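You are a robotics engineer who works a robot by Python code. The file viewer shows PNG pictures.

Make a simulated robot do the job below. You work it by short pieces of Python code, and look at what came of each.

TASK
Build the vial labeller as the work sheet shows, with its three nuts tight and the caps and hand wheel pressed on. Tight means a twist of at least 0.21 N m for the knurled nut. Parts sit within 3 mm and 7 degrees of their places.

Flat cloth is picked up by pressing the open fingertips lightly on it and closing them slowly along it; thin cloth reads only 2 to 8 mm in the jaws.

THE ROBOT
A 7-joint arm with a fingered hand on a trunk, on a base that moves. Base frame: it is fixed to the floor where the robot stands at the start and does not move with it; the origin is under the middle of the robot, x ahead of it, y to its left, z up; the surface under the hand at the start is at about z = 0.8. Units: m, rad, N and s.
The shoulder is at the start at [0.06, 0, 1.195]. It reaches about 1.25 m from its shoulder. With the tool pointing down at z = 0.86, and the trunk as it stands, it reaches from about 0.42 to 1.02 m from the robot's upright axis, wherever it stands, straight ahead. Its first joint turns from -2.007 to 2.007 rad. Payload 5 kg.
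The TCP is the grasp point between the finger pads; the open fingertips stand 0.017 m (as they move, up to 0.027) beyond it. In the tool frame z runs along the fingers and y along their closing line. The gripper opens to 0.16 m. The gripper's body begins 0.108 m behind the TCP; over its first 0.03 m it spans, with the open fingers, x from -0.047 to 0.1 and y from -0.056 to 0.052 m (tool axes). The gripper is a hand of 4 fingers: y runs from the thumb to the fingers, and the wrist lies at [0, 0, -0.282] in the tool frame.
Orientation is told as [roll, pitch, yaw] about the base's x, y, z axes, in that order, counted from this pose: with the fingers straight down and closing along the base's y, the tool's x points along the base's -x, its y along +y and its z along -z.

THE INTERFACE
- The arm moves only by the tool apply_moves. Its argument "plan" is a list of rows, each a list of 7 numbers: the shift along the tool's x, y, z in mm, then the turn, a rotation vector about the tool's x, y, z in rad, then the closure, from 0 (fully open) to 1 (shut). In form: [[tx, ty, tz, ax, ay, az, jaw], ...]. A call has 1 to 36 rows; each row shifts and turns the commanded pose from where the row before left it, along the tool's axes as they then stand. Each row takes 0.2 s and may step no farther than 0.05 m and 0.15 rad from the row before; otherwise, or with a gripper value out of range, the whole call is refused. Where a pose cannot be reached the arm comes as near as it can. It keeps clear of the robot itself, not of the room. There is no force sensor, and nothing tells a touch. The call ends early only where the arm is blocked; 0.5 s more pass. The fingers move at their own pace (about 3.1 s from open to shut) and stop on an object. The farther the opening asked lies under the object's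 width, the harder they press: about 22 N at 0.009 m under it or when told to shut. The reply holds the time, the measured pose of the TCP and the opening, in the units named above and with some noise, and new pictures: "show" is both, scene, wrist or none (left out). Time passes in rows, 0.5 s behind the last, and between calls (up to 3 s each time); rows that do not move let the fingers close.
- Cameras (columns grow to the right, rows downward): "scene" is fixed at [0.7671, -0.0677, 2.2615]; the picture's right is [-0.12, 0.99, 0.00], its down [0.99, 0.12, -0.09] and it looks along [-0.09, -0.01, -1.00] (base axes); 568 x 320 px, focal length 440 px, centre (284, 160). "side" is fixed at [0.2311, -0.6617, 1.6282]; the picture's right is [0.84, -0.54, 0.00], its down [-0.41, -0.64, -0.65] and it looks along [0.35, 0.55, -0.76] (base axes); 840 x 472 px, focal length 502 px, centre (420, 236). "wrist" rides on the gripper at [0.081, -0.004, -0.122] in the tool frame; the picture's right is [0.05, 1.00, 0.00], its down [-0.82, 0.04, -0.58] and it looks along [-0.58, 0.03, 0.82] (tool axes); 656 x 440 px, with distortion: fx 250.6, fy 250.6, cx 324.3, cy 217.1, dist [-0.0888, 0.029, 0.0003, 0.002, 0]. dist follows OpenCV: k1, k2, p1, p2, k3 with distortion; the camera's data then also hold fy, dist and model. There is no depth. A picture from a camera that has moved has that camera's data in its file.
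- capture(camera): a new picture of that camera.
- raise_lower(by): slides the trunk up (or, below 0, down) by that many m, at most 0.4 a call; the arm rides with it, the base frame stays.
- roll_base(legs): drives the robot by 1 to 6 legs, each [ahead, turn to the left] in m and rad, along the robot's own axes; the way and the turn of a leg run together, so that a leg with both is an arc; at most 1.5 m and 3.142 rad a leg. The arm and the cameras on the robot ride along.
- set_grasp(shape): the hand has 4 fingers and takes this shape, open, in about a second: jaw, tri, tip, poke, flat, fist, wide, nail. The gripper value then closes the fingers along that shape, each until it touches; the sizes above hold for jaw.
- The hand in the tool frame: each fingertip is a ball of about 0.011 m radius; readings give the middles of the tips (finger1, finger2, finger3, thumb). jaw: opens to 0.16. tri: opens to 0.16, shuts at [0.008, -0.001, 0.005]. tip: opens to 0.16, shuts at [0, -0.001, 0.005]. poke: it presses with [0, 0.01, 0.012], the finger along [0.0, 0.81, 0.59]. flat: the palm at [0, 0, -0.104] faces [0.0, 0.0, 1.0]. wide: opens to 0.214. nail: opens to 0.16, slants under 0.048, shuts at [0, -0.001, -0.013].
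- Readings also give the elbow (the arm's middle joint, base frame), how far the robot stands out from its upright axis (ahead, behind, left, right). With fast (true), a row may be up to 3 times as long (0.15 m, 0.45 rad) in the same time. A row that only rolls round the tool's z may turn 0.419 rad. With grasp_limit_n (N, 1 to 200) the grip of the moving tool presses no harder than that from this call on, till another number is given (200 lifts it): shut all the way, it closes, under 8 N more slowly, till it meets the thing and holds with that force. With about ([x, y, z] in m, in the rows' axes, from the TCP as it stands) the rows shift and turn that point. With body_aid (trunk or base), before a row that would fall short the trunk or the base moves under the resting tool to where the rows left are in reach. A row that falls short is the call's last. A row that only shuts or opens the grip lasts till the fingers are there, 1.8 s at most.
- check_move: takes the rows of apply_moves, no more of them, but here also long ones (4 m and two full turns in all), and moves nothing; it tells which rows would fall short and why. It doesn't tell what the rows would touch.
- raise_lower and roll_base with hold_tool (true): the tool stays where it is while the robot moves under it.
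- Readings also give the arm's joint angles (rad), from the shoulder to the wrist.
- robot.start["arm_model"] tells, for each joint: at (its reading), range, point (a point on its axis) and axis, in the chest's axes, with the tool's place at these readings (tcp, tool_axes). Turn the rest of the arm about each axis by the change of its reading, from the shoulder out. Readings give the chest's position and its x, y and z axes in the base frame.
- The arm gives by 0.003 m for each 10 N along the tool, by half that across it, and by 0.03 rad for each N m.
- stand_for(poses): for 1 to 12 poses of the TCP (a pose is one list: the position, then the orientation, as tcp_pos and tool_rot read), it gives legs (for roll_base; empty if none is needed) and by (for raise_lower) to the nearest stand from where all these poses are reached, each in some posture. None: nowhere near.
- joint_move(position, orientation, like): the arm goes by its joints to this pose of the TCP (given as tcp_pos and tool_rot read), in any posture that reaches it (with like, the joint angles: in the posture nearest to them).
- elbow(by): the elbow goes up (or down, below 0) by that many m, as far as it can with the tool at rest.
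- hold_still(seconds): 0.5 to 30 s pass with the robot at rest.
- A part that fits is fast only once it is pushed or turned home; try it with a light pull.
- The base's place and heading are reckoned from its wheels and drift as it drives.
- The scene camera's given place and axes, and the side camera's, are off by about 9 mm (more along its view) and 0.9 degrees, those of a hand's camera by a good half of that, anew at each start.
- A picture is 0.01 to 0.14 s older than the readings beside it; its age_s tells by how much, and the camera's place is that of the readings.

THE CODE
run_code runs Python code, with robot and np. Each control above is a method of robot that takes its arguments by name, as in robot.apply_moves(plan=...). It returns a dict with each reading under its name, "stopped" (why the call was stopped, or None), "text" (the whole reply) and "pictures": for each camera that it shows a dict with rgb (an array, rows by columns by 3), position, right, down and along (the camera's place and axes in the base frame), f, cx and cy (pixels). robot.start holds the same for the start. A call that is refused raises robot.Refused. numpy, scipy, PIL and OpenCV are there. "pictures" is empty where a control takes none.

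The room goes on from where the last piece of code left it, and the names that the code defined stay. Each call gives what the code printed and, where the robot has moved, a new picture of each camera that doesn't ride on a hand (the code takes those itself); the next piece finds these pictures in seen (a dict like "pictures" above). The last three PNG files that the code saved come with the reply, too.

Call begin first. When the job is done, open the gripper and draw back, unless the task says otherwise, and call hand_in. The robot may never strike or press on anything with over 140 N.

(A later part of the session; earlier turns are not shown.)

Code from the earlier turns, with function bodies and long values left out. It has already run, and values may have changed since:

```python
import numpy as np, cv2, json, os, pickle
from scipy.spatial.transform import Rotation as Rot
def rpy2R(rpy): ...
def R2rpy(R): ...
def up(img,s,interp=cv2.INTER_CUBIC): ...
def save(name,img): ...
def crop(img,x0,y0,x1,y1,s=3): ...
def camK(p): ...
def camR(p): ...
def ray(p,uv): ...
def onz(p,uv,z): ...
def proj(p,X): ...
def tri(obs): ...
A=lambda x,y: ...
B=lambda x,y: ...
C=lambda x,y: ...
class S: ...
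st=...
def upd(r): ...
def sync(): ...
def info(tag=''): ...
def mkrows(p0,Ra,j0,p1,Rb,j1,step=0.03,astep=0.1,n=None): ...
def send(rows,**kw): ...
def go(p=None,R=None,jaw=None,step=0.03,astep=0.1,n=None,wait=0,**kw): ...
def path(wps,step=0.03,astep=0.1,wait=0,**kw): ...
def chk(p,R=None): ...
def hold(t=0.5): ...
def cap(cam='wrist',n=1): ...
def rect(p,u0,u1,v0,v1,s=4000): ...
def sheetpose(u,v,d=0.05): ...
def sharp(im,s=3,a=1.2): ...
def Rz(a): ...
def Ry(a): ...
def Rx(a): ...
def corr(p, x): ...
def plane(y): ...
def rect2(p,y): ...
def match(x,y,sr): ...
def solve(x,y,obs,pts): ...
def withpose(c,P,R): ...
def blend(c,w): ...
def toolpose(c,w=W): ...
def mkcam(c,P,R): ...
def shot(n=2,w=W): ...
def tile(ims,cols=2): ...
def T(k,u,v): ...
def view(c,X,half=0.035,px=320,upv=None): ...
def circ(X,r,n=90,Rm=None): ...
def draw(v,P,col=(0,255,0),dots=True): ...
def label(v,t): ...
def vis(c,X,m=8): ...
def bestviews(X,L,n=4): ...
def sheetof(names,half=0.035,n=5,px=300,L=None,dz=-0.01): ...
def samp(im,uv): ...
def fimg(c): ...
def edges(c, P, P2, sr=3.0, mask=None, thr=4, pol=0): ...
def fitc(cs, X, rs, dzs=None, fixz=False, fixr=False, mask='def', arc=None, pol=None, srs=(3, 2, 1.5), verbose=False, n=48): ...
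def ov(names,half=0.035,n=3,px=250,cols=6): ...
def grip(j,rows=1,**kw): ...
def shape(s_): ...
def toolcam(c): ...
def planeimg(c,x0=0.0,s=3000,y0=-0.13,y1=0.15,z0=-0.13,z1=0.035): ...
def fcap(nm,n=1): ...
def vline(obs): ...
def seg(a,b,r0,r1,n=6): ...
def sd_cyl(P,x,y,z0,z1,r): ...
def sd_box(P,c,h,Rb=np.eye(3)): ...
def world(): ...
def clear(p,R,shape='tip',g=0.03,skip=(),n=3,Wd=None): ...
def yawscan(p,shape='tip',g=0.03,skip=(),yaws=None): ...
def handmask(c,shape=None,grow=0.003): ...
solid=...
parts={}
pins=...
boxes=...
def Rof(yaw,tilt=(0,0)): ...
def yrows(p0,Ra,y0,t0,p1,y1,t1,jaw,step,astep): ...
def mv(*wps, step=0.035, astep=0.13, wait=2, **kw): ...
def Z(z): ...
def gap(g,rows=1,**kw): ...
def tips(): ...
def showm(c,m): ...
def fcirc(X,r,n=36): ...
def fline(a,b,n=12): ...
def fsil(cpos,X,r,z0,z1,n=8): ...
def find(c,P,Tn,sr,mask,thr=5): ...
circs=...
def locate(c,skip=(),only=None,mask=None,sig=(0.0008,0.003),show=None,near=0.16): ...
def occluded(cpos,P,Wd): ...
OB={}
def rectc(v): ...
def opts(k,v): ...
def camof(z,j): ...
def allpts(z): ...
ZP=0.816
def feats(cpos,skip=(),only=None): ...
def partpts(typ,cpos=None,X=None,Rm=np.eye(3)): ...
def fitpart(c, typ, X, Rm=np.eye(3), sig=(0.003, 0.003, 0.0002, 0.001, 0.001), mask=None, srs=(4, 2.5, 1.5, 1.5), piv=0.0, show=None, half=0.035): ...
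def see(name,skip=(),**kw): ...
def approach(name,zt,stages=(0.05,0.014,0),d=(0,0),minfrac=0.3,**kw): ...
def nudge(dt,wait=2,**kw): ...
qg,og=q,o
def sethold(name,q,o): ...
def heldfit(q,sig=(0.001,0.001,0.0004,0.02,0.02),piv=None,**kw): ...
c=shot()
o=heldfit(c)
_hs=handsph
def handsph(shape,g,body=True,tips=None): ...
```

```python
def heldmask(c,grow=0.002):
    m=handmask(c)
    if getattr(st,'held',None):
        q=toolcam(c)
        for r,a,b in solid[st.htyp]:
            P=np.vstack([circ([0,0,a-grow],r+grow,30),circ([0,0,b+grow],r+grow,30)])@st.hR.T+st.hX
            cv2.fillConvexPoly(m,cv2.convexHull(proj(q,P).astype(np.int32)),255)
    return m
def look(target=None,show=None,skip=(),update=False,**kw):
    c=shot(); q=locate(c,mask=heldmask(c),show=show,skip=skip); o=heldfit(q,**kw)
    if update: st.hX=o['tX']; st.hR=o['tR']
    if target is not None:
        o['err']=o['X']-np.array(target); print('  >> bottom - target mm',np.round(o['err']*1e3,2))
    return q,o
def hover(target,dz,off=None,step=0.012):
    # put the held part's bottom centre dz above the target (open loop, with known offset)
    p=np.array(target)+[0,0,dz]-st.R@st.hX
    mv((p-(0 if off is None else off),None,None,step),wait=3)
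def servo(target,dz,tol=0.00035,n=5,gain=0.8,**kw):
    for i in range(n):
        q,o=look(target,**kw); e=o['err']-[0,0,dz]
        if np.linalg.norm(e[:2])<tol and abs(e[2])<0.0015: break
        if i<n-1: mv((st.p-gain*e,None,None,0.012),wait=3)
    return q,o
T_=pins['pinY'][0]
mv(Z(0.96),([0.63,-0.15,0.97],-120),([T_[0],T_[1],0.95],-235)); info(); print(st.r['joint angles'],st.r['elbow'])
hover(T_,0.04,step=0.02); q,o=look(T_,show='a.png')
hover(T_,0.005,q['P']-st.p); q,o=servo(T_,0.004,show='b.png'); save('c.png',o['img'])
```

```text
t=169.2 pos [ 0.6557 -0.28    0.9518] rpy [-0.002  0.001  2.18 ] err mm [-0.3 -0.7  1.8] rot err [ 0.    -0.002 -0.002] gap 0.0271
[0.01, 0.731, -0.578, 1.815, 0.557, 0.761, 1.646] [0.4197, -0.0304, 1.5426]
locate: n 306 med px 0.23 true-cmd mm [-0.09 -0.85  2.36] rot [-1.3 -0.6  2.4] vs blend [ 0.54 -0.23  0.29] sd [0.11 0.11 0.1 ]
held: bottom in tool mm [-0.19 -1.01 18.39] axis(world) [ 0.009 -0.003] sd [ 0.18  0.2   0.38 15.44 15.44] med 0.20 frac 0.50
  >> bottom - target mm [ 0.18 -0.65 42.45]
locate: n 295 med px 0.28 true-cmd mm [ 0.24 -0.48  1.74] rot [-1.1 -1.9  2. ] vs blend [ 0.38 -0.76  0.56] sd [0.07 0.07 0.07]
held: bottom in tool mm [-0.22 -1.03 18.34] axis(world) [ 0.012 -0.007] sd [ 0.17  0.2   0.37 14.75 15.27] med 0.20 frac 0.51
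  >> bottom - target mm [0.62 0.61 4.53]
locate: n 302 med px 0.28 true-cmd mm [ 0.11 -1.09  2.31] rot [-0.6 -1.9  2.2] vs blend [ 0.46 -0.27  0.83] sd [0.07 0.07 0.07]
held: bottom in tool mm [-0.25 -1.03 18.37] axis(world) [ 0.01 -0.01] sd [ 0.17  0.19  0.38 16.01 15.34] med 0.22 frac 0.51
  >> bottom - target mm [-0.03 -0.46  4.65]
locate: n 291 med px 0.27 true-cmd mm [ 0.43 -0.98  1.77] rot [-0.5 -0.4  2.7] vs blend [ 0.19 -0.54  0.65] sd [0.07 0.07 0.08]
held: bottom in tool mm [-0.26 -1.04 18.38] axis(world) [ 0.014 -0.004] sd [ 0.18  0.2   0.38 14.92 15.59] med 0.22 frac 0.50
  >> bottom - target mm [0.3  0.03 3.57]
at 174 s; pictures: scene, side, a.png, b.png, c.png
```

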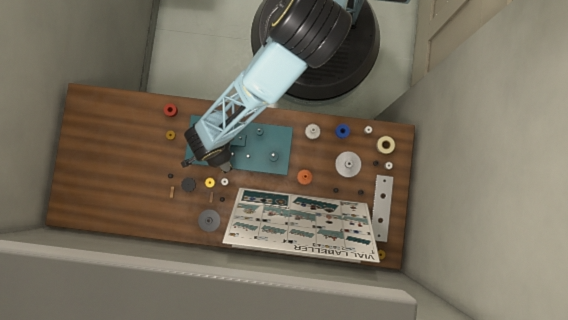

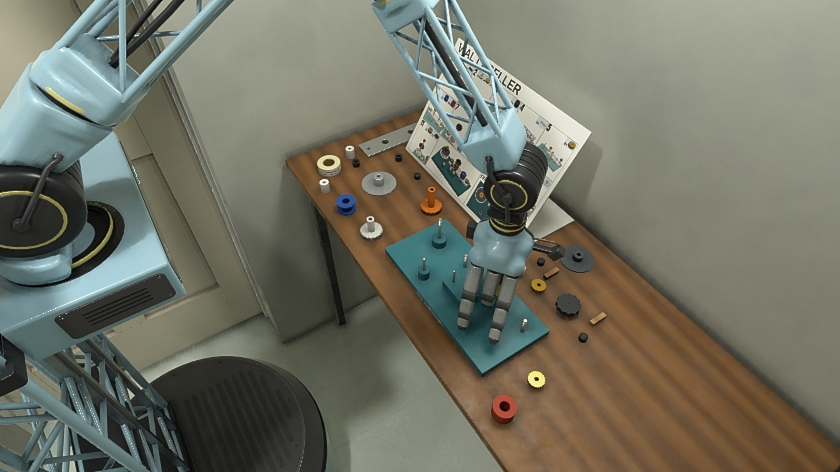

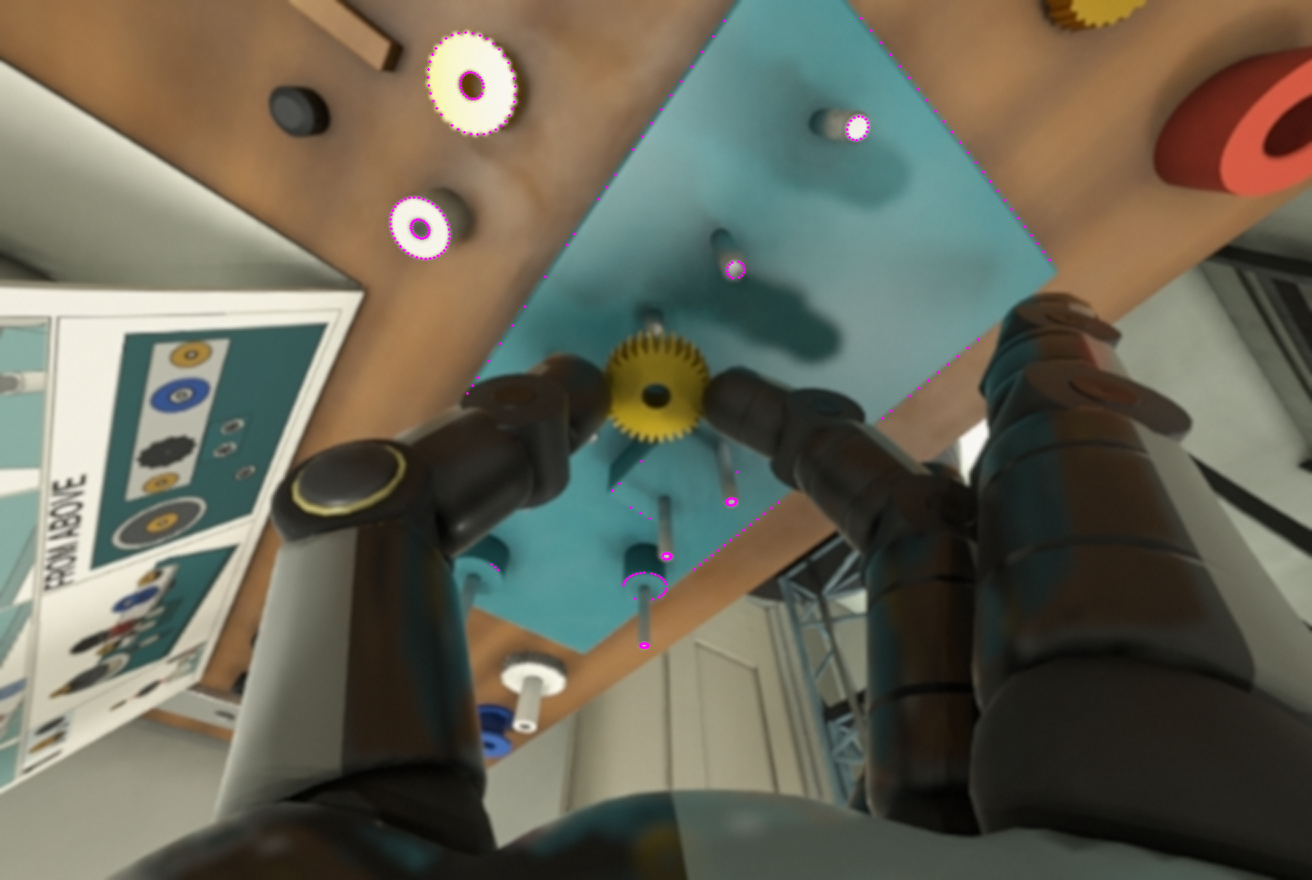

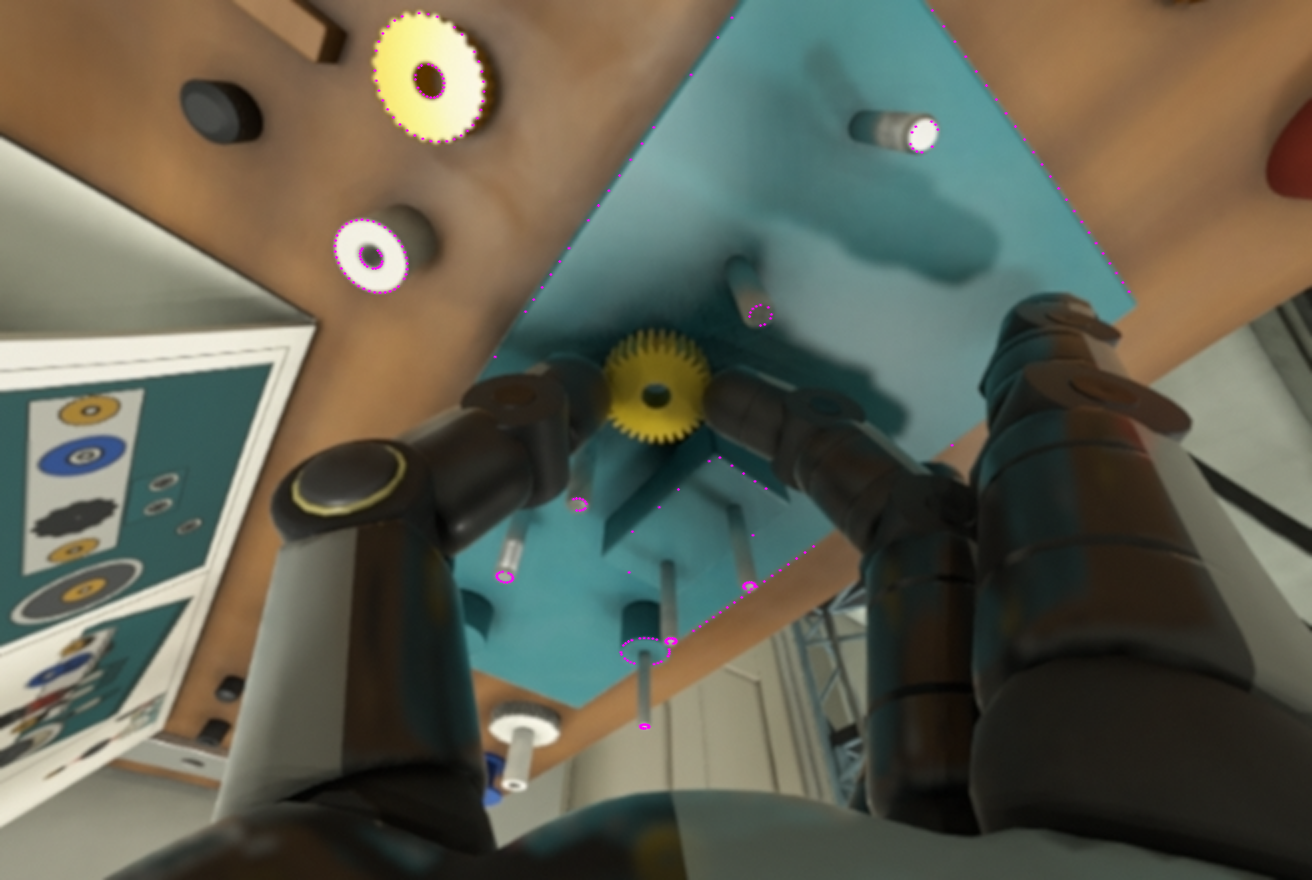

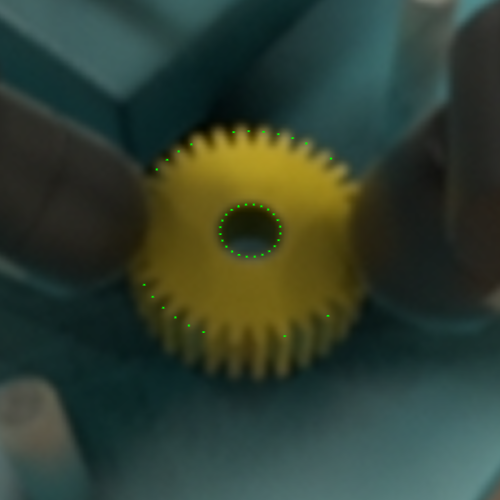

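```python
def down(dz,step=0.002,wait=2): return mv((st.p-[0,0,dz],None,None,step),wait=wait)
ims=[]
for dz in(0.004,0.003):
    down(dz); q,o=look(T_); ims.append(o['img'])
save('a.png',tile(ims,2))
```

```text
locate: n 295 med px 0.31 true-cmd mm [ 0.46 -0.9   1.44] rot [-0.8 -1.5  2.2] vs blend [ 0.86 -0.29  0.16] sd [0.06 0.06 0.07]
held: bottom in tool mm [-0.19 -0.99 18.26] axis(world) [ 0.018 -0.011] sd [ 0.17  0.19  0.37 15.05 15.65] med 0.22 frac 0.51
  >> bottom - target mm [ 0.34  0.02 -0.63]
locate: n 281 med px 0.32 true-cmd mm [ 0.53 -0.85  1.73] rot [-1.2 -1.3  2.6] vs blend [ 0.46 -0.6   0.75] sd [0.06 0.06 0.07]
held: bottom in tool mm [-0.21 -0.91 18.35] axis(world) [ 0.015 -0.002] sd [ 0.18  0.2   0.38 14.88 15.75] med 0.26 frac 0.46
  >> bottom - target mm [ 0.34  0.05 -3.44]
at 176 s; pictures: scene, side, a.png
```

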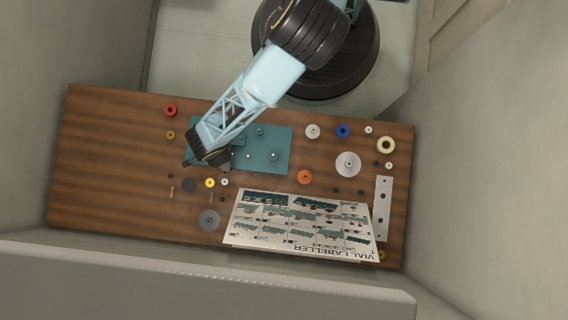

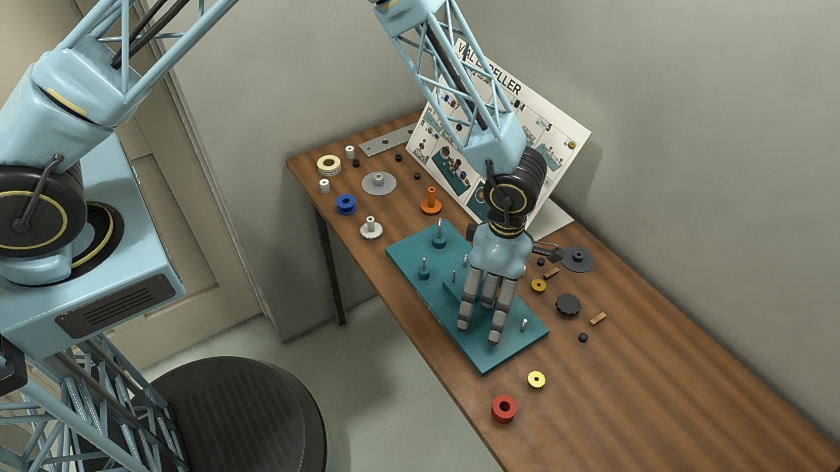

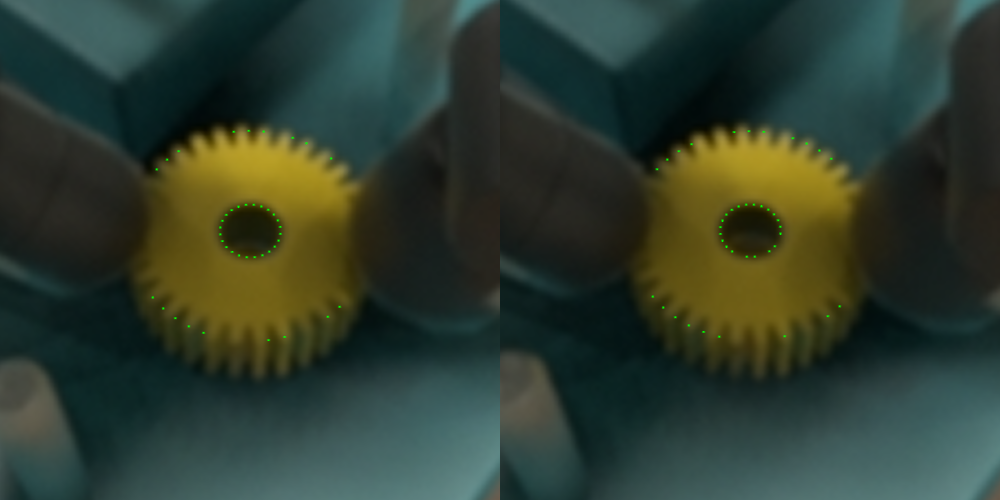

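```python
down(0.009); q,o=look(T_); i1=o['img']; print(o['X'])
def release(g,pos,lift=0.05):
    gap(g,2); parts[st.held]=(np.array(pos,float),st.htyp); st.held=None
    mv((st.p+[0,0,0.012],None,None,0.006),(st.p+[0,0,lift],None,None,0.02),wait=3)
release(0.042,[*T_[:2],ZP]); print(tips())
q,o=see('gearY',sig=(0.0003,0.0003,0.003,0.02,0.02)); print(o['R'][:,2]); save('a.png',tile([i1,o['img']],2))
```

```text
locate: n 273 med px 0.29 true-cmd mm [ 0.29 -1.53  2.85] rot [-0.8 -3.9  2.1] vs blend [ 0.26 -0.48  0.91] sd [0.06 0.06 0.06]
held: bottom in tool mm [ 0.09 -0.69 18.38] axis(world) [ 0.01  -0.004] sd [ 0.19  0.19  0.38 14.65 15.9 ] med 0.39 frac 0.35
  >> bottom - target mm [  0.14  -1.   -11.34]
[ 0.6561 -0.2803  0.8178]
[[29.7, 124.7, -14.0], [0.3, 31.2, 6.8], [-30.4, 123.6, -14.0], [0.5, -34.3, 3.7]]
locate: n 337 med px 0.22 true-cmd mm [ 0.37 -0.72  2.37] rot [-1.6 -0.6  2.1] vs blend [ 0.3  -0.64  0.65] sd [0.1  0.1  0.09]
gearY seen at [ 0.656  -0.2796  0.8186] moved mm [ 0.03 -0.29] med 0.39 n 65/72 frac 0.74
[ 0.0127 -0.0256  0.9996]
at 181 s; pictures: scene, side, a.png
```

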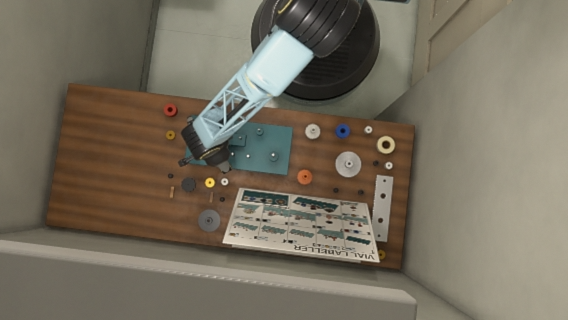

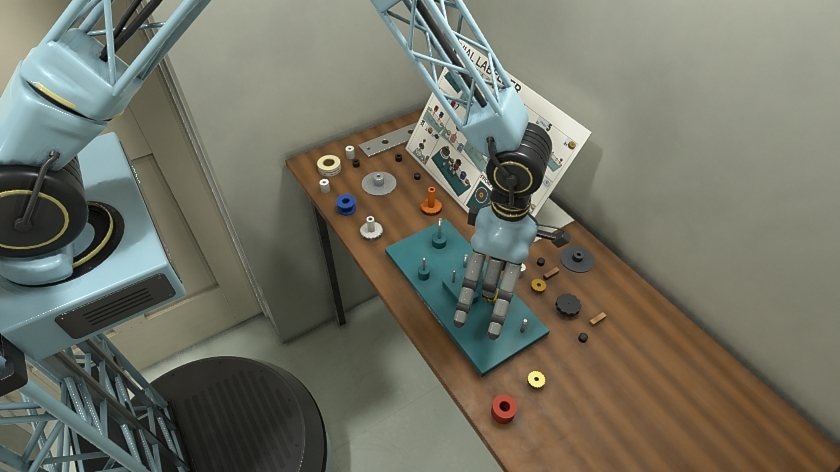

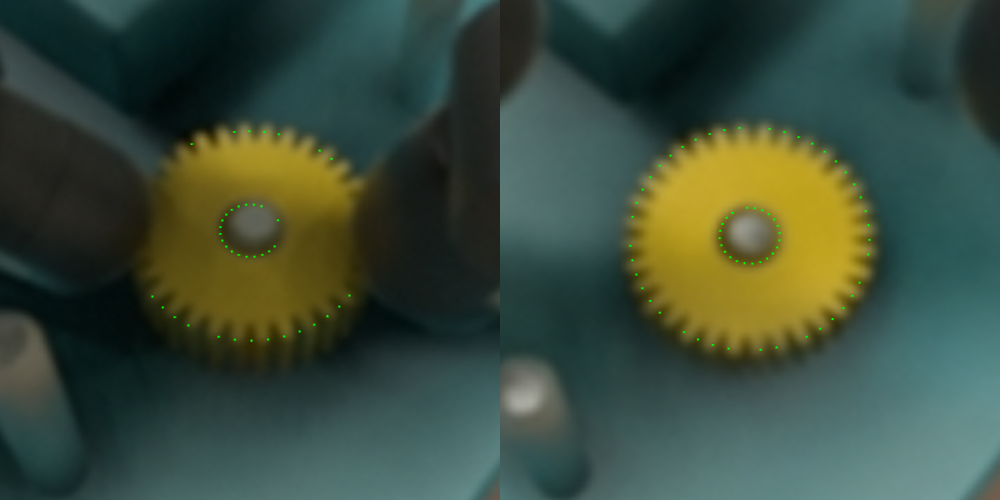

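```python
ZP=0.818; parts['gearY']=(np.r_[T_[:2],ZP],'gearY'); pinY=pins.pop('pinY')
boxes['plate']=(np.r_[OB['plate'][:2],0.809],np.array([0.0795,0.1697,0.009]),Rz(OB['plate'][3]))
Y_=np.radians(np.r_[-270:91:15])
for k,zt,pin in[('gearW',0.041,'pinW'),('gearO',0.056,'pinO')]:
    print(k); yawscan(parts[k][0]+[0,0,zt],'tip',0.028,(k,'table'),Y_)
    print('place'); yawscan(np.r_[pins[pin][0][:2],ZP+zt],'tip',0.028,(pin,'plate','table'),Y_)
```

```text
gearW
-270 [(56.7, 'plate'), (65.5, 'blue.0')] | -255 [(53.8, 'plate'), (64.3, 'blue.0')] | -240 [(47.8, 'plate'), (57.4, 'blue.0')] | -225 [(32.3, 'plate'), (50.8, 'blue.0')] | -210 [(12.5, 'plate'), (44.8, 'blue.0')] | -195 [(6.5, 'plate'), (31.3, 'ped2')] | -180 [(6.5, 'plate'), (27.3, 'ped2')] | -165 [(6.5, 'plate'), (18.7, 'ped1')] | -150 [(6.5, 'plate'), (10.8, 'ped1')] | -135 [(6.5, 'plate'), (14.9, 'ped1')] | -120 [(6.5, 'plate'), (12.5, 'ped1')] | -105 [(5.5, 'gearO.1'), (10.8, 'plate')] | -90 [(15.5, 'gearO.1'), (28.9, 'plate')] | -75 [(7.7, 'gearO.1'), (25.6, 'gearO.0')] | -60 [(28.0, 'reel.0'), (29.7, 'reel.1')] | -45 [(24.6, 'blue.0'), (24.6, 'reel.1')] | -30 [(2.5, 'blue.0'), (26.8, 'reel.1')] | -15 [(-1.5, 'blue.0'), (26.5, 'reel.1')] | 0 [(-1.5, 'blue.0'), (31.8, 'plate')] | 15 [(-1.5, 'blue.0'), (32.6, 'plate')] | 30 [(-1.5, 'blue.0'), (35.1, 'plate')] | 45 [(4.8, 'blue.0'), (38.9, 'plate')] | 60 [(27.5, 'blue.0'), (44.1, 'plate')] | 75 [(49.5, 'blue.0'), (50.1, 'plate')] | 90 [(56.7, 'plate'), (65.5, 'blue.0')] | 
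place
-270 [(22.4, 'block'), (25.9, 'pinC')] | -255 [(24.2, 'gearY.0'), (34.7, 'stud2')] | -240 [(20.0, 'gearY.0'), (28.4, 'stud2')] | -225 [(16.7, 'gearY.0'), (21.2, 'stud2')] | -210 [(13.8, 'stud2'), (14.8, 'gearY.0')] | -195 [(7.8, 'stud2'), (14.5, 'gearY.0')] | -180 [(5.4, 'stud2'), (14.5, 'gearY.0')] | -165 [(7.9, 'stud2'), (14.5, 'gearY.0')] | -150 [(13.9, 'stud2'), (14.9, 'gearY.0')] | -135 [(16.8, 'gearY.0'), (21.2, 'stud2')] | -120 [(20.2, 'gearY.0'), (24.3, 'wheel.0')] | -105 [(22.3, 'wheel.0'), (24.4, 'gearY.0')] | -90 [(22.3, 'wheel.0'), (23.8, 'rol3.0')] | -75 [(16.6, 'rol3.0'), (23.1, 'gearY.0')] | -60 [(19.2, 'gearY.0'), (20.8, 'rol3.0')] | -45 [(16.0, 'gearY.0'), (17.4, 'rol3.0')] | -30 [(6.6, 'pinO'), (13.6, 'stud2')] | -15 [(0.8, 'pinO'), (2.2, 'stud1')] | 0 [(4.0, 'block'), (6.5, 'stud2')] | 15 [(-8.8, 'pinB'), (-3.2, 'pinC')] | 30 [(0.4, 'pinC'), (4.5, 'block')] | 45 [(-11.5, 'pinB'), (4.0, 'block')] | 60 [(-7.1, 'pinC'), (4.0, 'block')] | 75 [(5.8, 'pinC'), (9.1, 'block')] | 90 [(22.4, 'block'), (25.9, 'pinC')] | 
gearO
-270 [(24.8, 'gearW.1'), (31.4, 'plate')] | -255 [(19.4, 'gearW.1'), (21.8, 'plate')] | -240 [(16.4, 'ped1'), (21.0, 'post')] | -225 [(-6.6, 'post'), (6.2, 'ped1')] | -210 [(5.8, 'post'), (12.8, 'ped1')] | -195 [(-9.5, 'post'), (7.9, 'ped1')] | -180 [(7.0, 'post'), (8.9, 'ped1')] | -165 [(16.4, 'sheet'), (21.5, 'plate')] | -150 [(-5.3, 'sheet'), (26.9, 'plate')] | -135 [(-15.5, 'sheet'), (35.5, 'foot')] | -120 [(-15.7, 'sheet'), (35.5, 'foot')] | -105 [(-15.7, 'sheet'), (35.5, 'foot')] | -90 [(-15.9, 'sheet'), (35.5, 'foot')] | -75 [(-15.7, 'sheet'), (35.5, 'foot')] | -60 [(-15.7, 'sheet'), (35.5, 'foot')] | -45 [(-15.5, 'sheet'), (28.8, 'cap1.0')] | -30 [(-5.3, 'sheet'), (26.4, 'cap1.0')] | -15 [(16.4, 'sheet'), (33.1, 'cap1.0')] | 0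 [(26.0, 'cap1.0'), (33.4, 'reel.1')] | 15 [(30.8, 'cap1.0'), (32.2, 'reel.1')] | 30 [(33.2, 'reel.1'), (38.1, 'plate')] | 45 [(32.3, 'reel.1'), (37.9, 'reel.0')] | 60 [(29.1, 'gearW.1'), (41.0, 'sheet')] | 75 [(18.1, 'gearW.1'), (35.7, 'sheet')] | 90 [(24.8, 'gearW.1'), (31.4, 'plate')] | 
place
-270 [(12.2, 'pinC'), (12.4, 'pinB')] | -255 [(7.7, 'pinC'), (19.6, 'block')] | -240 [(8.9, 'pinC'), (20.4, 'block')] | -225 [(15.1, 'pinC'), (21.9, 'block')] | -210 [(13.2, 'pinW'), (18.8, 'stud1')] | -195 [(7.5, 'pinW'), (14.9, 'stud1')] | -180 [(13.5, 'stud1'), (19.4, 'pinW')] | -165 [(7.3, 'pinW'), (15.0, 'stud1')] | -150 [(13.8, 'pinW'), (18.9, 'stud1')] | -135 [(16.5, 'pinB'), (22.0, 'block')] | -120 [(12.0, 'pinB'), (20.6, 'block')] | -105 [(11.2, 'pinB'), (20.0, 'block')] | -90 [(9.9, 'sheet'), (14.4, 'pinC')] | -75 [(11.1, 'pinC'), (18.4, 'sheet')] | -60 [(11.4, 'sheet'), (12.0, 'pinC')] | -45 [(16.7, 'pinC'), (22.0, 'block')] | -30 [(20.1, 'stud1'), (23.4, 'pinC')] | -15 [(-2.8, 'post'), (16.5, 'stud1')] | 0 [(5.0, 'post'), (15.1, 'stud1')] | 15 [(-9.4, 'post'), (16.6, 'stud1')] | 30 [(-8.1, 'pinA'), (10.6, 'post')] | 45 [(9.3, 'pinA'), (14.9, 'pinB')] | 60 [(-5.5, 'pinA'), (8.8, 'pinB')] | 75 [(6.4, 'pinA'), (7.8, 'pinB')] | 90 [(12.2, 'pinC'), (12.4, 'pinB')] |
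at 181 s; pictures: none, as the robot has not moved
```

```python
circs['gearW']=[(.00797,.0458),(.0044,.0458),(.0243,.0105)]; circs['gearO']=[(.00797,.0619),(.0042,.0619),(.0240,.0105)]
def center(name,d=(0,-0.0005),zt=None,tol=0.0006,n=3,**kw):
    for i in range(n):
        q,o=see(name,**kw); e=q['R'].T@(o['X']-q['P']); ee=np.array([e[0]-d[0],e[1]-d[1],0])
        print('  part in tool',np.round(e*1e3,2))
        if abs(ee[0])<tol and abs(ee[1])<2*tol: break
        if i<n-1: nudge(ee*0.8e3,3)
    return q,o
def close(name,j=1.0,N=10,**kw):
    grip(j,3,grasp_limit_n=N); print('gap',st.r['finger_gap'],tips())
    q,o=see(name,**kw); print('  part in tool',np.round(q['R'].T@(o['X']-q['P'])*1e3,2)); sethold(name,q,o); return q,o
def lift(z):
    mv((st.p+[0,0,0.008],None,None,0.004),(Z(z),None,None,0.02),wait=2); print('gap',st.r['finger_gap'],tips())
    q,o=look(); return q,o
gap(0.03)
mv(Z(0.94),([0.5464,0.0088,0.94],-245))
q,o=approach('gearW',0.841,stages=(0.04,0))
q,o=center('gearW')
```

```text
locate: n 131 med px 0.20 true-cmd mm [ 0.32 -0.16  2.5 ] rot [-0.5  1.2 -1.8] vs blend [0.27 0.17 1.18] sd [0.21 0.15 0.19]
gearW seen at [0.5463 0.009  0.8001] moved mm [-0.16  0.24] med 0.16 n 131/152 frac 0.81
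  part in tool frame mm [-0.56  0.17 83.37]
locate: n 96 med px 0.16 true-cmd mm [ 0.09 -0.21  3.19] rot [-1.1 -0.9 -1. ] vs blend [-0.14 -0.27  1.53] sd [0.14 0.1  0.23]
gearW seen at [0.5462 0.009  0.8002] moved mm [-0.19  0.22] med 0.27 n 116/150 frac 0.65
  part in tool frame mm [-0.   -0.18 41.45]
locate: n 94 med px 0.17 true-cmd mm [ 0.13 -0.23  3.25] rot [-1.1 -1.2 -1.2] vs blend [-0.1  -0.29  1.58] sd [0.14 0.1  0.22]
gearW seen at [0.5463 0.009  0.8003] moved mm [ 0.02 -0.03] med 0.26 n 113/150 frac 0.63
  part in tool [-0.   -0.15 41.49]
at 188 s; pictures: scene, side, a.png, b.png
```

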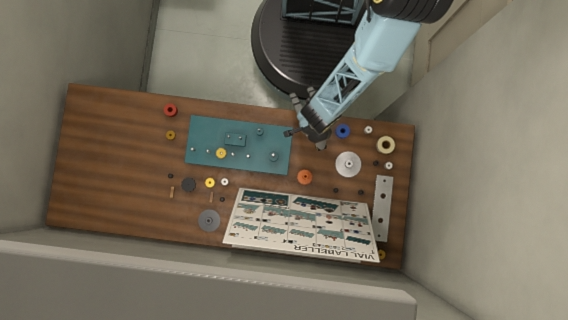

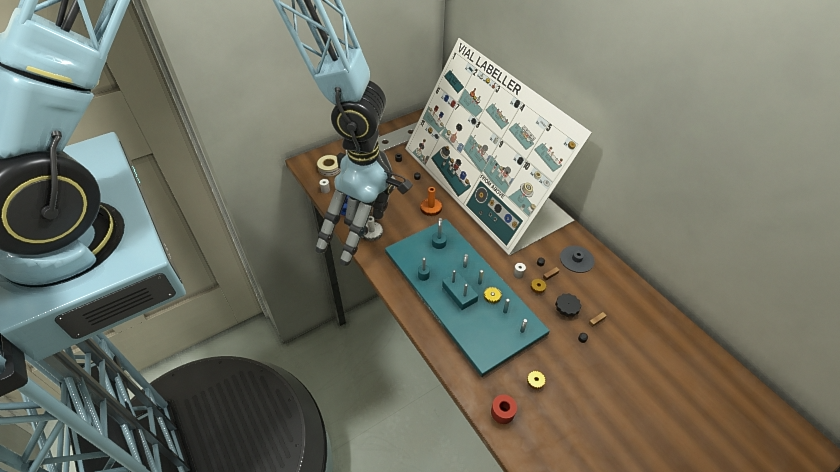

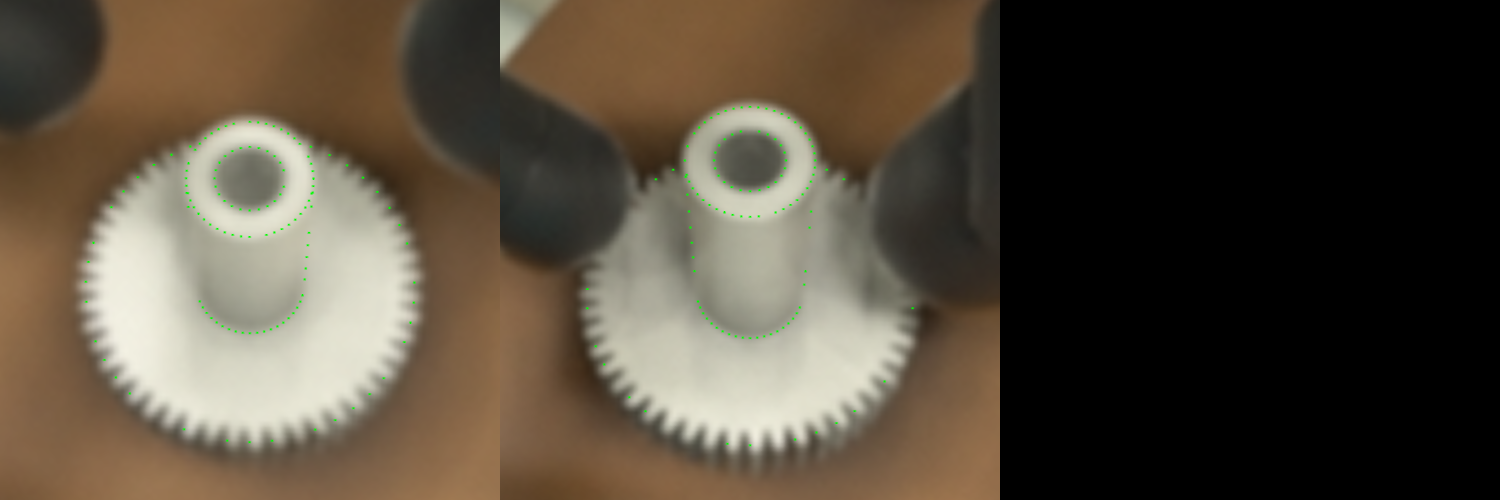

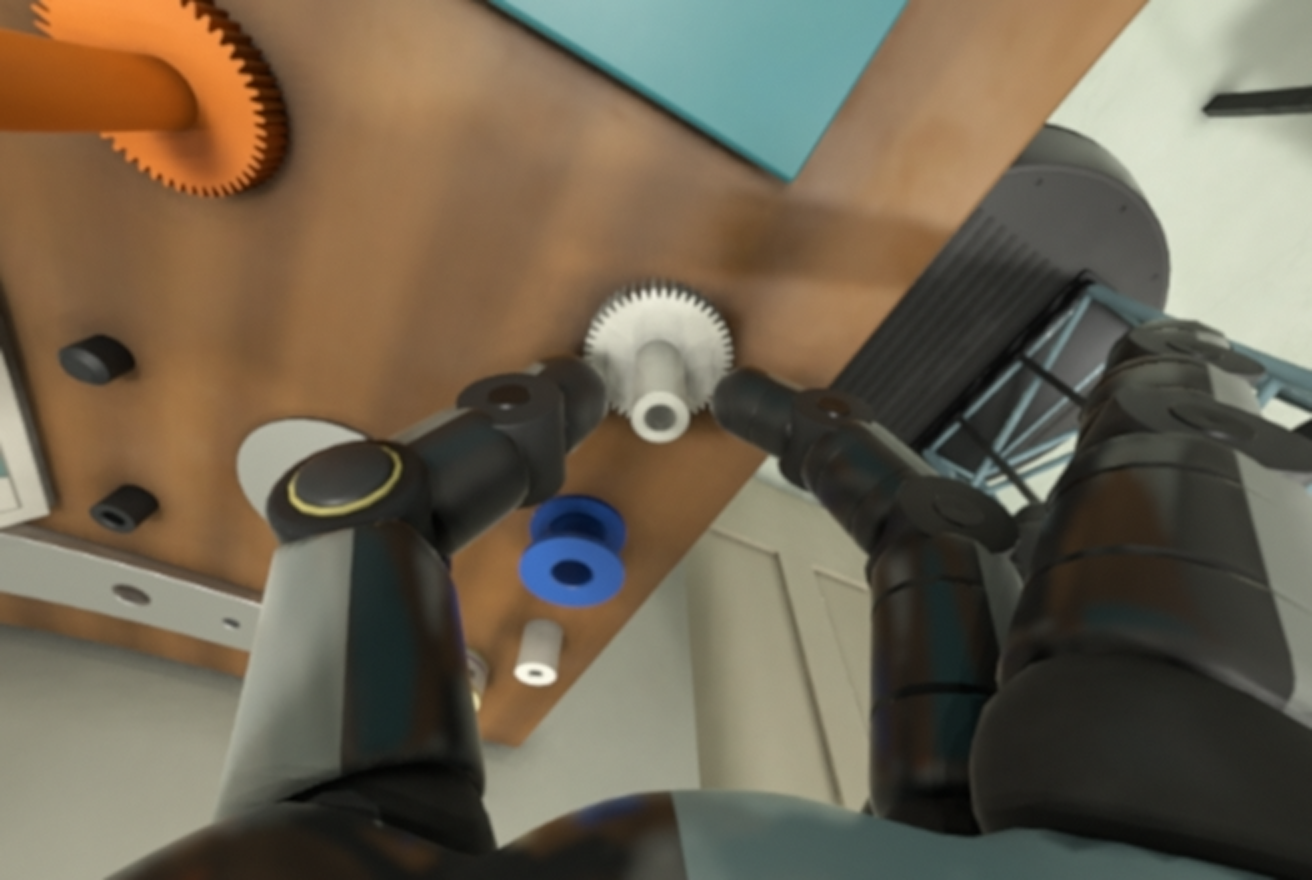

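```python
print(st.r['elbow'],st.r['joint angles'],st.r['stands out'])
print([(l['time_s'],l['elbow']) for l in st.log[-8:]])
q,o=close('gearW',N=8); i1=o['img']
q,o=lift(0.88); save('a.png',tile([i1,o['img']],2)); print(st.r['elbow'])
```

```text
[0.3992, 0.1061, 1.5474] [-0.353, 0.702, -0.382, 2.253, 0.843, 0.33, 1.944] [0.626, 0.31, 0.35, 0.35]
[(175.8, [0.4642, -0.0544, 1.4838]), (177.3, [0.4678, -0.0565, 1.4794]), (179.0, [0.4678, -0.0565, 1.4794]), (180.6, [0.4499, -0.043, 1.5105]), (181.9, [0.4499, -0.043, 1.5105]), (184.9, [0.3151, 0.1259, 1.6084]), (185.9, [0.3608, 0.121, 1.5773]), (188.4, [0.3992, 0.1061, 1.5474])]
gap 0.0112 [[30.5, 110.9, -2.7], [0.4, 14.5, 6.0], [-30.2, 106.5, -0.4], [0.2, -18.0, 3.9]]
locate: n 98 med px 0.17 true-cmd mm [ 0.06 -0.31  3.07] rot [-1.6 -1.2 -1.7] vs blend [-0.15 -0.33  1.41] sd [0.13 0.1  0.22]
gearW seen at [0.5457 0.0096 0.8   ] moved mm [-0.5   0.66] med 0.30 n 72/150 frac 0.37
  part in tool [-0.91 -0.07 41.54]
gap 0.0107 [[30.5, 100.0, 2.8], [0.4, 14.5, 6.0], [-29.6, 108.4, -2.1], [0.2, -18.0, 3.9]]
locate: n 100 med px 0.17 true-cmd mm [ 0.49 -0.38  2.6 ] rot [-0.3  0.6 -1.9] vs blend [0.2  0.46 1.1 ] sd [0.21 0.15 0.2 ]
held: bottom in tool mm [-1.47 -0.58 41.53] axis(world) [-0.007 -0.027] sd [0.13 0.2  0.35 6.13 6.35] med 0.31 frac 0.33
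[0.3623, 0.1207, 1.5745]
at 192 s; pictures: scene, side, a.png
```

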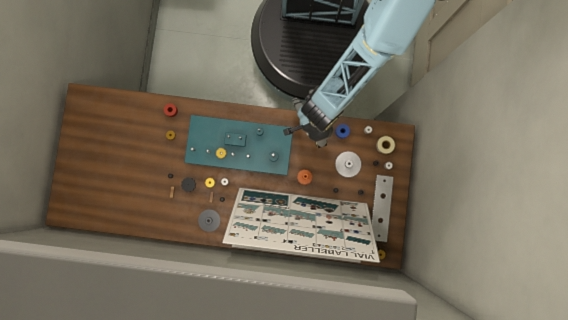

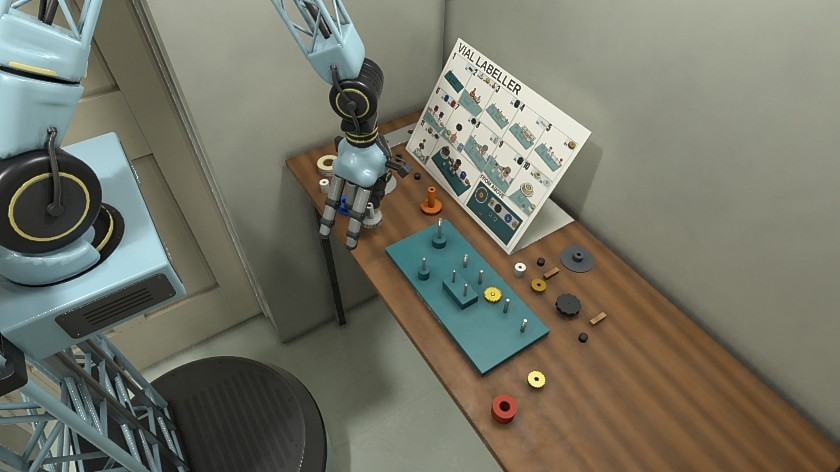

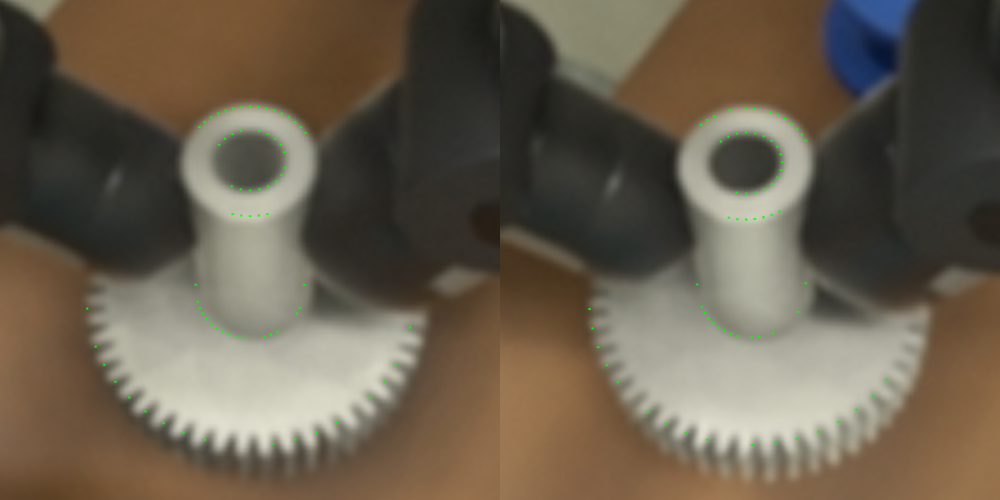

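```python
def toothfit(c,X,Rm,Nt,r,h,mask,arc=1.45):
    X=np.array(X,float); cl=Rm.T@(c['position']-X); a0=np.arctan2(cl[1],cl[0]); th=a0+np.linspace(-arc,arc,int(2*arc/2/np.pi*Nt*8))
    best=None
    def sc(d):
        P=X+np.c_[d[0]+r*np.cos(th),d[1]+r*np.sin(th),np.full(len(th),h)]@Rm.T; uv=proj(c,P)
        I=samp(fimg(c),uv).sum(1); ok=mask[uv[:,1].astype(int),uv[:,0].astype(int)]==0
        I=I-np.convolve(np.pad(I,4,mode='edge'),np.r_[.5,np.ones(7),.5]/8,'valid'); I=np.clip(I,-60,60)
        return (I*ok*np.exp(-1j*Nt*th)).sum()/len(th)
    from scipy.optimize import minimize
    g=[(abs(sc((a,b))),a,b) for a in np.arange(-.002,.0021,.00025) for b in np.arange(-.002,.0021,.00025)]; _,a,b=max(g)
    s_=minimize(lambda d:-abs(sc(d/1e3)),np.array([a,b])*1e3,method='Nelder-Mead',options=dict(initial_simplex=np.array([a,b])*1e3+np.array([[0,0],[.1,0],[0,.1]]))); d=s_.x/1e3
    return X+Rm@np.r_[d,h],-s_.fun,-np.angle(sc(d))/Nt
def gearpose(q,typ,X,Rm):
    m=handmask(q,grow=0.001); H=circs[typ][0][1]
    Gc,amp,ph=toothfit(q,X,Rm,48,0.024,0.0105,m)
    top=fitc([q],X+Rm@[0,0,H],[.0082,.0042],fixz=True,mask=handmask(q,grow=-0.003))
    ax=top[0]-Gc; ax/=np.linalg.norm(ax); print('gear centre',Gc,'amp %.1f'%amp,'top',top[0],top[1],'axis',ax)
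    Bt=Gc-0.0105*ax
    return Bt,ax,ph
ws=[s_ for s_ in st.shots if s_['cam']=='wrist'][-3:]
for c in ws:
    X=c['P']+c['R']@st.hX; Bt,ax,ph=gearpose(c,'gearW',X,np.eye(3)); print('tool:',np.round(c['R'].T@(Bt-c['P'])*1e3,2),c['R'].T@ax)
```

```text
gear centre [0.5463 0.0094 0.8091] amp 27.6 top [0.5463 0.0093 0.8444] [0.0082 0.0044] axis [-0.0015 -0.002   1.    ]
tool: [-0.09 -0.25 41.54] [ 0.001   0.0022 -1.    ]
gear centre [0.5465 0.01   0.8091] amp 27.1 top [0.5459 0.0097 0.8444] [0.0083 0.0044] axis [-0.0185 -0.0077  0.9998]
tool: [-0.56 -0.86 41.54] [-0.0009  0.02   -0.9998]
gear centre [0.547  0.0092 0.8505] amp 20.2 top [0.5457 0.0085 0.8858] [0.0083 0.0044] axis [-0.0357 -0.0188  0.9992]
tool: [-0.47 -1.45 41.53] [ 0.0014  0.0404 -0.9992]
at 192 s; pictures: none, as the robot has not moved
```

```python
def axR(ax):
    v=np.cross([0,0,1.],ax); return Rot.from_rotvec(v/(np.linalg.norm(v)+1e-12)*np.arcsin(min(1,np.linalg.norm(v)))).as_matrix()
_heldfit=heldfit
def heldfit(q,**kw):
    if st.htyp in('gearW','gearO'):
        X=q['P']+q['R']@st.hX; Rm=axR(q['R']@st.hR[:,2]); Bt,ax,ph=gearpose(q,st.htyp,X,Rm)
        o=dict(X=Bt,R=axR(ax),ph=ph); o['tX']=q['R'].T@(Bt-q['P']); o['tR']=q['R'].T@o['R']
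        v=view(q,Bt+[0,0,0.025],0.04,500,upv=-q['R'][:,2]); H=circs[st.htyp][0][1]
        draw(v,circ(Bt+ax*0.0105,0.025,48,o['R'])); draw(v,circ(Bt+ax*H,0.008,24,o['R'])); o['img']=v['rgb']
        print('held: bottom in tool mm',np.round(o['tX']*1e3,2),'axis(world)',np.round(ax[:2],3)); return o
    return _heldfit(q,**kw)
def upright():
    a=st.hR[:,2]; return np.array([-a[1],a[0]])   # tool tilt that makes the held axis vertical
q,o=look(update=True); print(upright(),Rof(st.yaw,upright())@st.hR[:,2])
T_=pins['pinW'][0]
mv((Z(0.96),None,upright()),([T_[0],T_[1],0.96],-245),step=0.03); q,o=look(T_,update=True)
mv((None,None,upright()),wait=0); hover(T_,0.008,q['P']-q['cmd'][0]); q,o=servo(T_,0.004,show='b.png',update=True); save('c.png',o['img'])
```

```text
locate: n 104 med px 0.16 true-cmd mm [ 0.52 -0.37  2.6 ] rot [-0.4  0.7 -1.9] vs blend [0.23 0.47 1.1 ] sd [0.21 0.15 0.2 ]
gear centre [0.5472 0.0097 0.8516] amp 21.2 top [0.5459 0.009  0.8869] [0.0083 0.0044] axis [-0.0362 -0.0188  0.9992]
held: bottom in tool mm [-0.49 -1.5  41.54] axis(world) [-0.036 -0.019]
[-0.0415  0.0018] [-0. -0.  1.]
locate: n 296 med px 0.18 true-cmd mm [-0.4  -1.66  2.3 ] rot [-2.8  0.4  2.3] vs blend [ 0.04 -1.25  0.34] sd [0.27 0.28 0.17]
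gear centre [ 0.6553 -0.3204  0.9312] amp 9.5 top [ 0.6549 -0.3204  0.9665] [0.0081 0.0044] axis [-0.011  -0.0017  0.9999]
held: bottom in tool mm [-0.53 -2.11 41.51] axis(world) [-0.011 -0.002]
  >> bottom - target mm [-0.27 -1.19 64.03]
locate: n 285 med px 0.21 true-cmd mm [-0.53 -1.72  2.65] rot [-0.7 -3.2  1.9] vs blend [ 0.51 -0.52  0.53] sd [0.15 0.15 0.11]
gear centre [ 0.6558 -0.3193  0.8756] amp 8.1 top [ 0.6565 -0.3187  0.9109] [0.0082 0.0044] axis [0.0197 0.0149 0.9997]
held: bottom in tool mm [-0.45 -1.88 41.52] axis(world) [0.02  0.015]
  >> bottom - target mm [-0.16 -0.26  8.35]
locate: n 276 med px 0.20 true-cmd mm [-0.44 -0.82  2.51] rot [-0.2 -3.3  2.3] vs blend [ 0.33 -0.26  0.87] sd [0.15 0.15 0.11]
gear centre [ 0.6555 -0.3184  0.8719] amp 8.1 top [ 0.6567 -0.3176  0.9072] [0.0082 0.0044] axis [0.0326 0.0203 0.9993]
held: bottom in tool mm [-0.46 -1.22 41.53] axis(world) [0.033 0.02 ]
  >> bottom - target mm [-0.54  0.59  4.74]
locate: n 285 med px 0.19 true-cmd mm [-0.64 -1.4   2.9 ] rot [-0.6 -3.2  2.3] vs blend [-0.12 -0.76  0.73] sd [0.15 0.15 0.11]
gear centre [ 0.6558 -0.3194  0.8717] amp 8.3 top [ 0.6569 -0.3187  0.907 ] [0.0082 0.0044] axis [0.0319 0.0213 0.9993]
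held: bottom in tool mm [-0.41 -1.25 41.53] axis(world) [0.032 0.021]
  >> bottom - target mm [-0.27 -0.51  4.54]
locate: n 286 med px 0.20 true-cmd mm [ 0.16 -0.72  3.07] rot [-0.2 -2.3  2.4] vs blend [ 0.19 -0.44  0.9 ] sd [0.15 0.15 0.11]
gear centre [ 0.6568 -0.3184  0.8715] amp 8.4 top [ 0.6577 -0.3178  0.9068] [0.0082 0.0044] axis [0.0259 0.0172 0.9995]
held: bottom in tool mm [-0.36 -1.34 41.53] axis(world) [0.026 0.017]
  >> bottom - target mm [0.82 0.59 4.28]
locate: n 289 med px 0.20 true-cmd mm [-0.   -0.39  2.75] rot [-0.6 -2.8  2.3] vs blend [ 0.47 -0.54  1.19] sd [0.15 0.14 0.11]
gear centre [ 0.6561 -0.3186  0.8709] amp 8.2 top [ 0.6566 -0.318   0.9062] [0.0082 0.0044] axis [0.016  0.0148 0.9998]
held: bottom in tool mm [-0.3  -1.5  41.53] axis(world) [0.016 0.015]
  >> bottom - target mm [0.19 0.44 3.73]
at 201 s; pictures: scene, side, b.png, c.png
```

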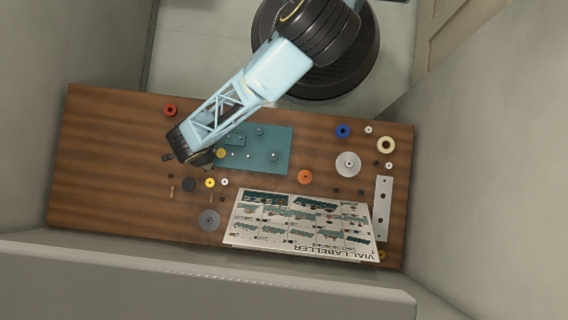

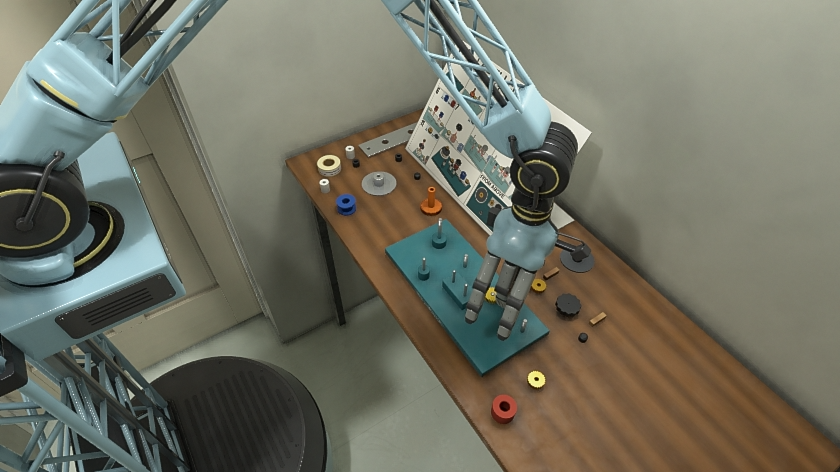

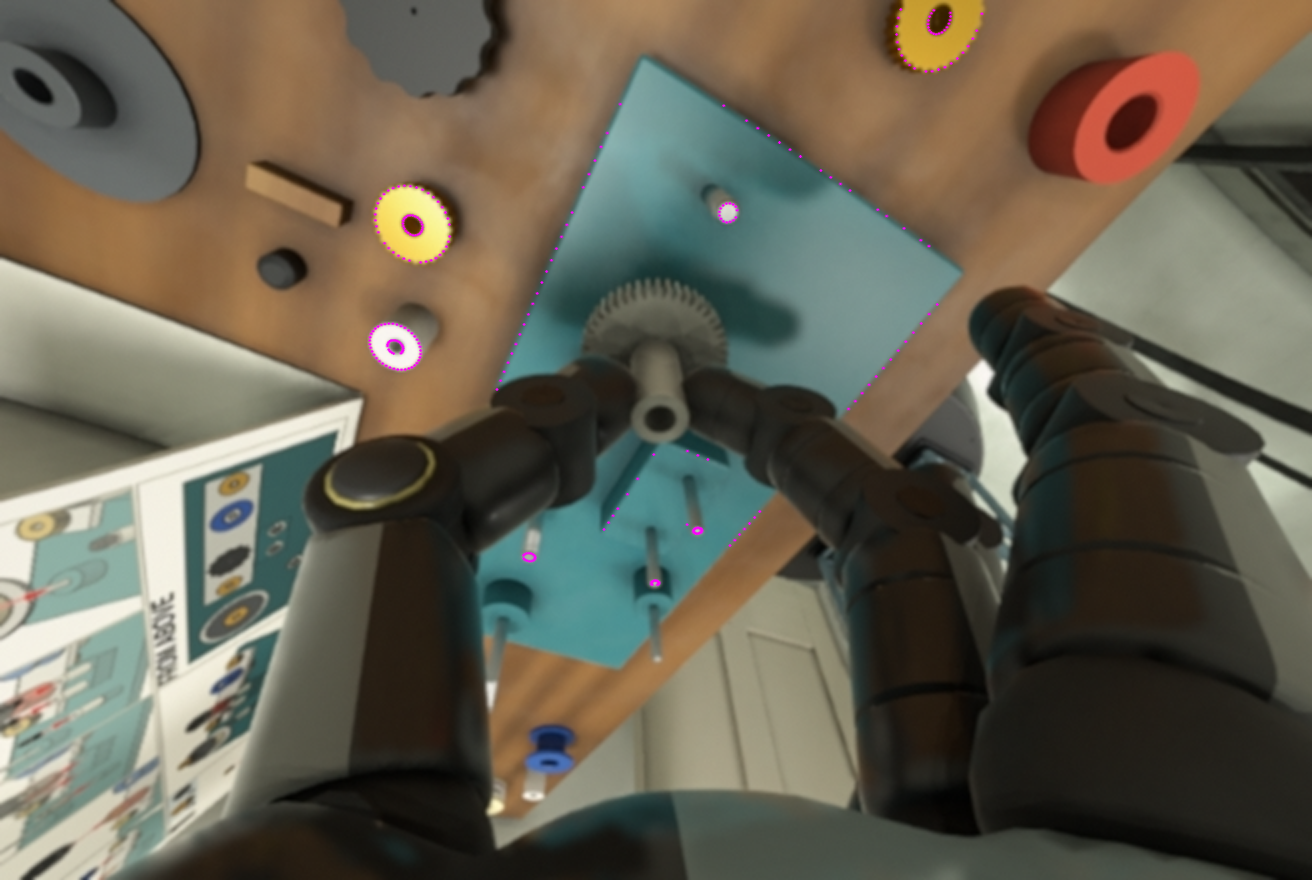

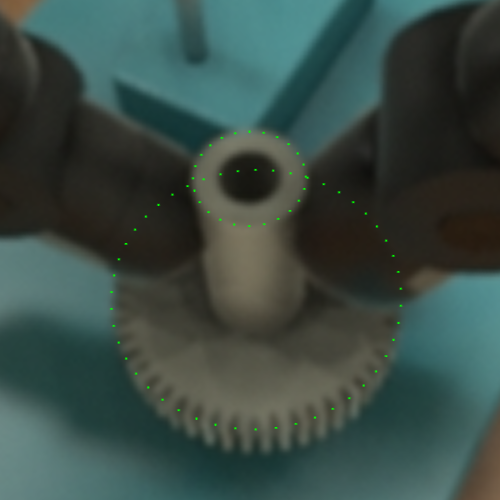

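```python
ims=[]
for dz in(0.005,0.004):
    down(dz); q,o=look(T_,update=True); ims.append(o['img'])
save('a.png',tile(ims,2))
```

```text
locate: n 287 med px 0.19 true-cmd mm [ 0.1  -0.77  1.62] rot [-0.8 -2.9  2.6] vs blend [0.63 0.18 0.4 ] sd [0.14 0.13 0.1 ]
gear centre [ 0.6562 -0.3189  0.8648] amp 8.6 top [ 0.6567 -0.3184  0.9001] [0.0082 0.0044] axis [0.0151 0.0132 0.9998]
held: bottom in tool mm [-0.36 -1.56 41.53] axis(world) [0.015 0.013]
  >> bottom - target mm [ 0.33  0.13 -2.41]
locate: n 283 med px 0.22 true-cmd mm [-0.04 -1.37  2.  ] rot [ 0.3 -2.3  2.5] vs blend [ 0.32 -0.14  0.46] sd [0.13 0.13 0.1 ]
gear centre [ 0.6561 -0.3193  0.8612] amp 7.5 top [ 0.6566 -0.3191  0.8965] [0.0083 0.0044] axis [0.0145 0.0064 0.9999]
held: bottom in tool mm [-0.52 -1.72 41.52] axis(world) [0.014 0.006]
  >> bottom - target mm [ 0.24 -0.21 -6.03]
at 204 s; pictures: scene, side, a.png
```

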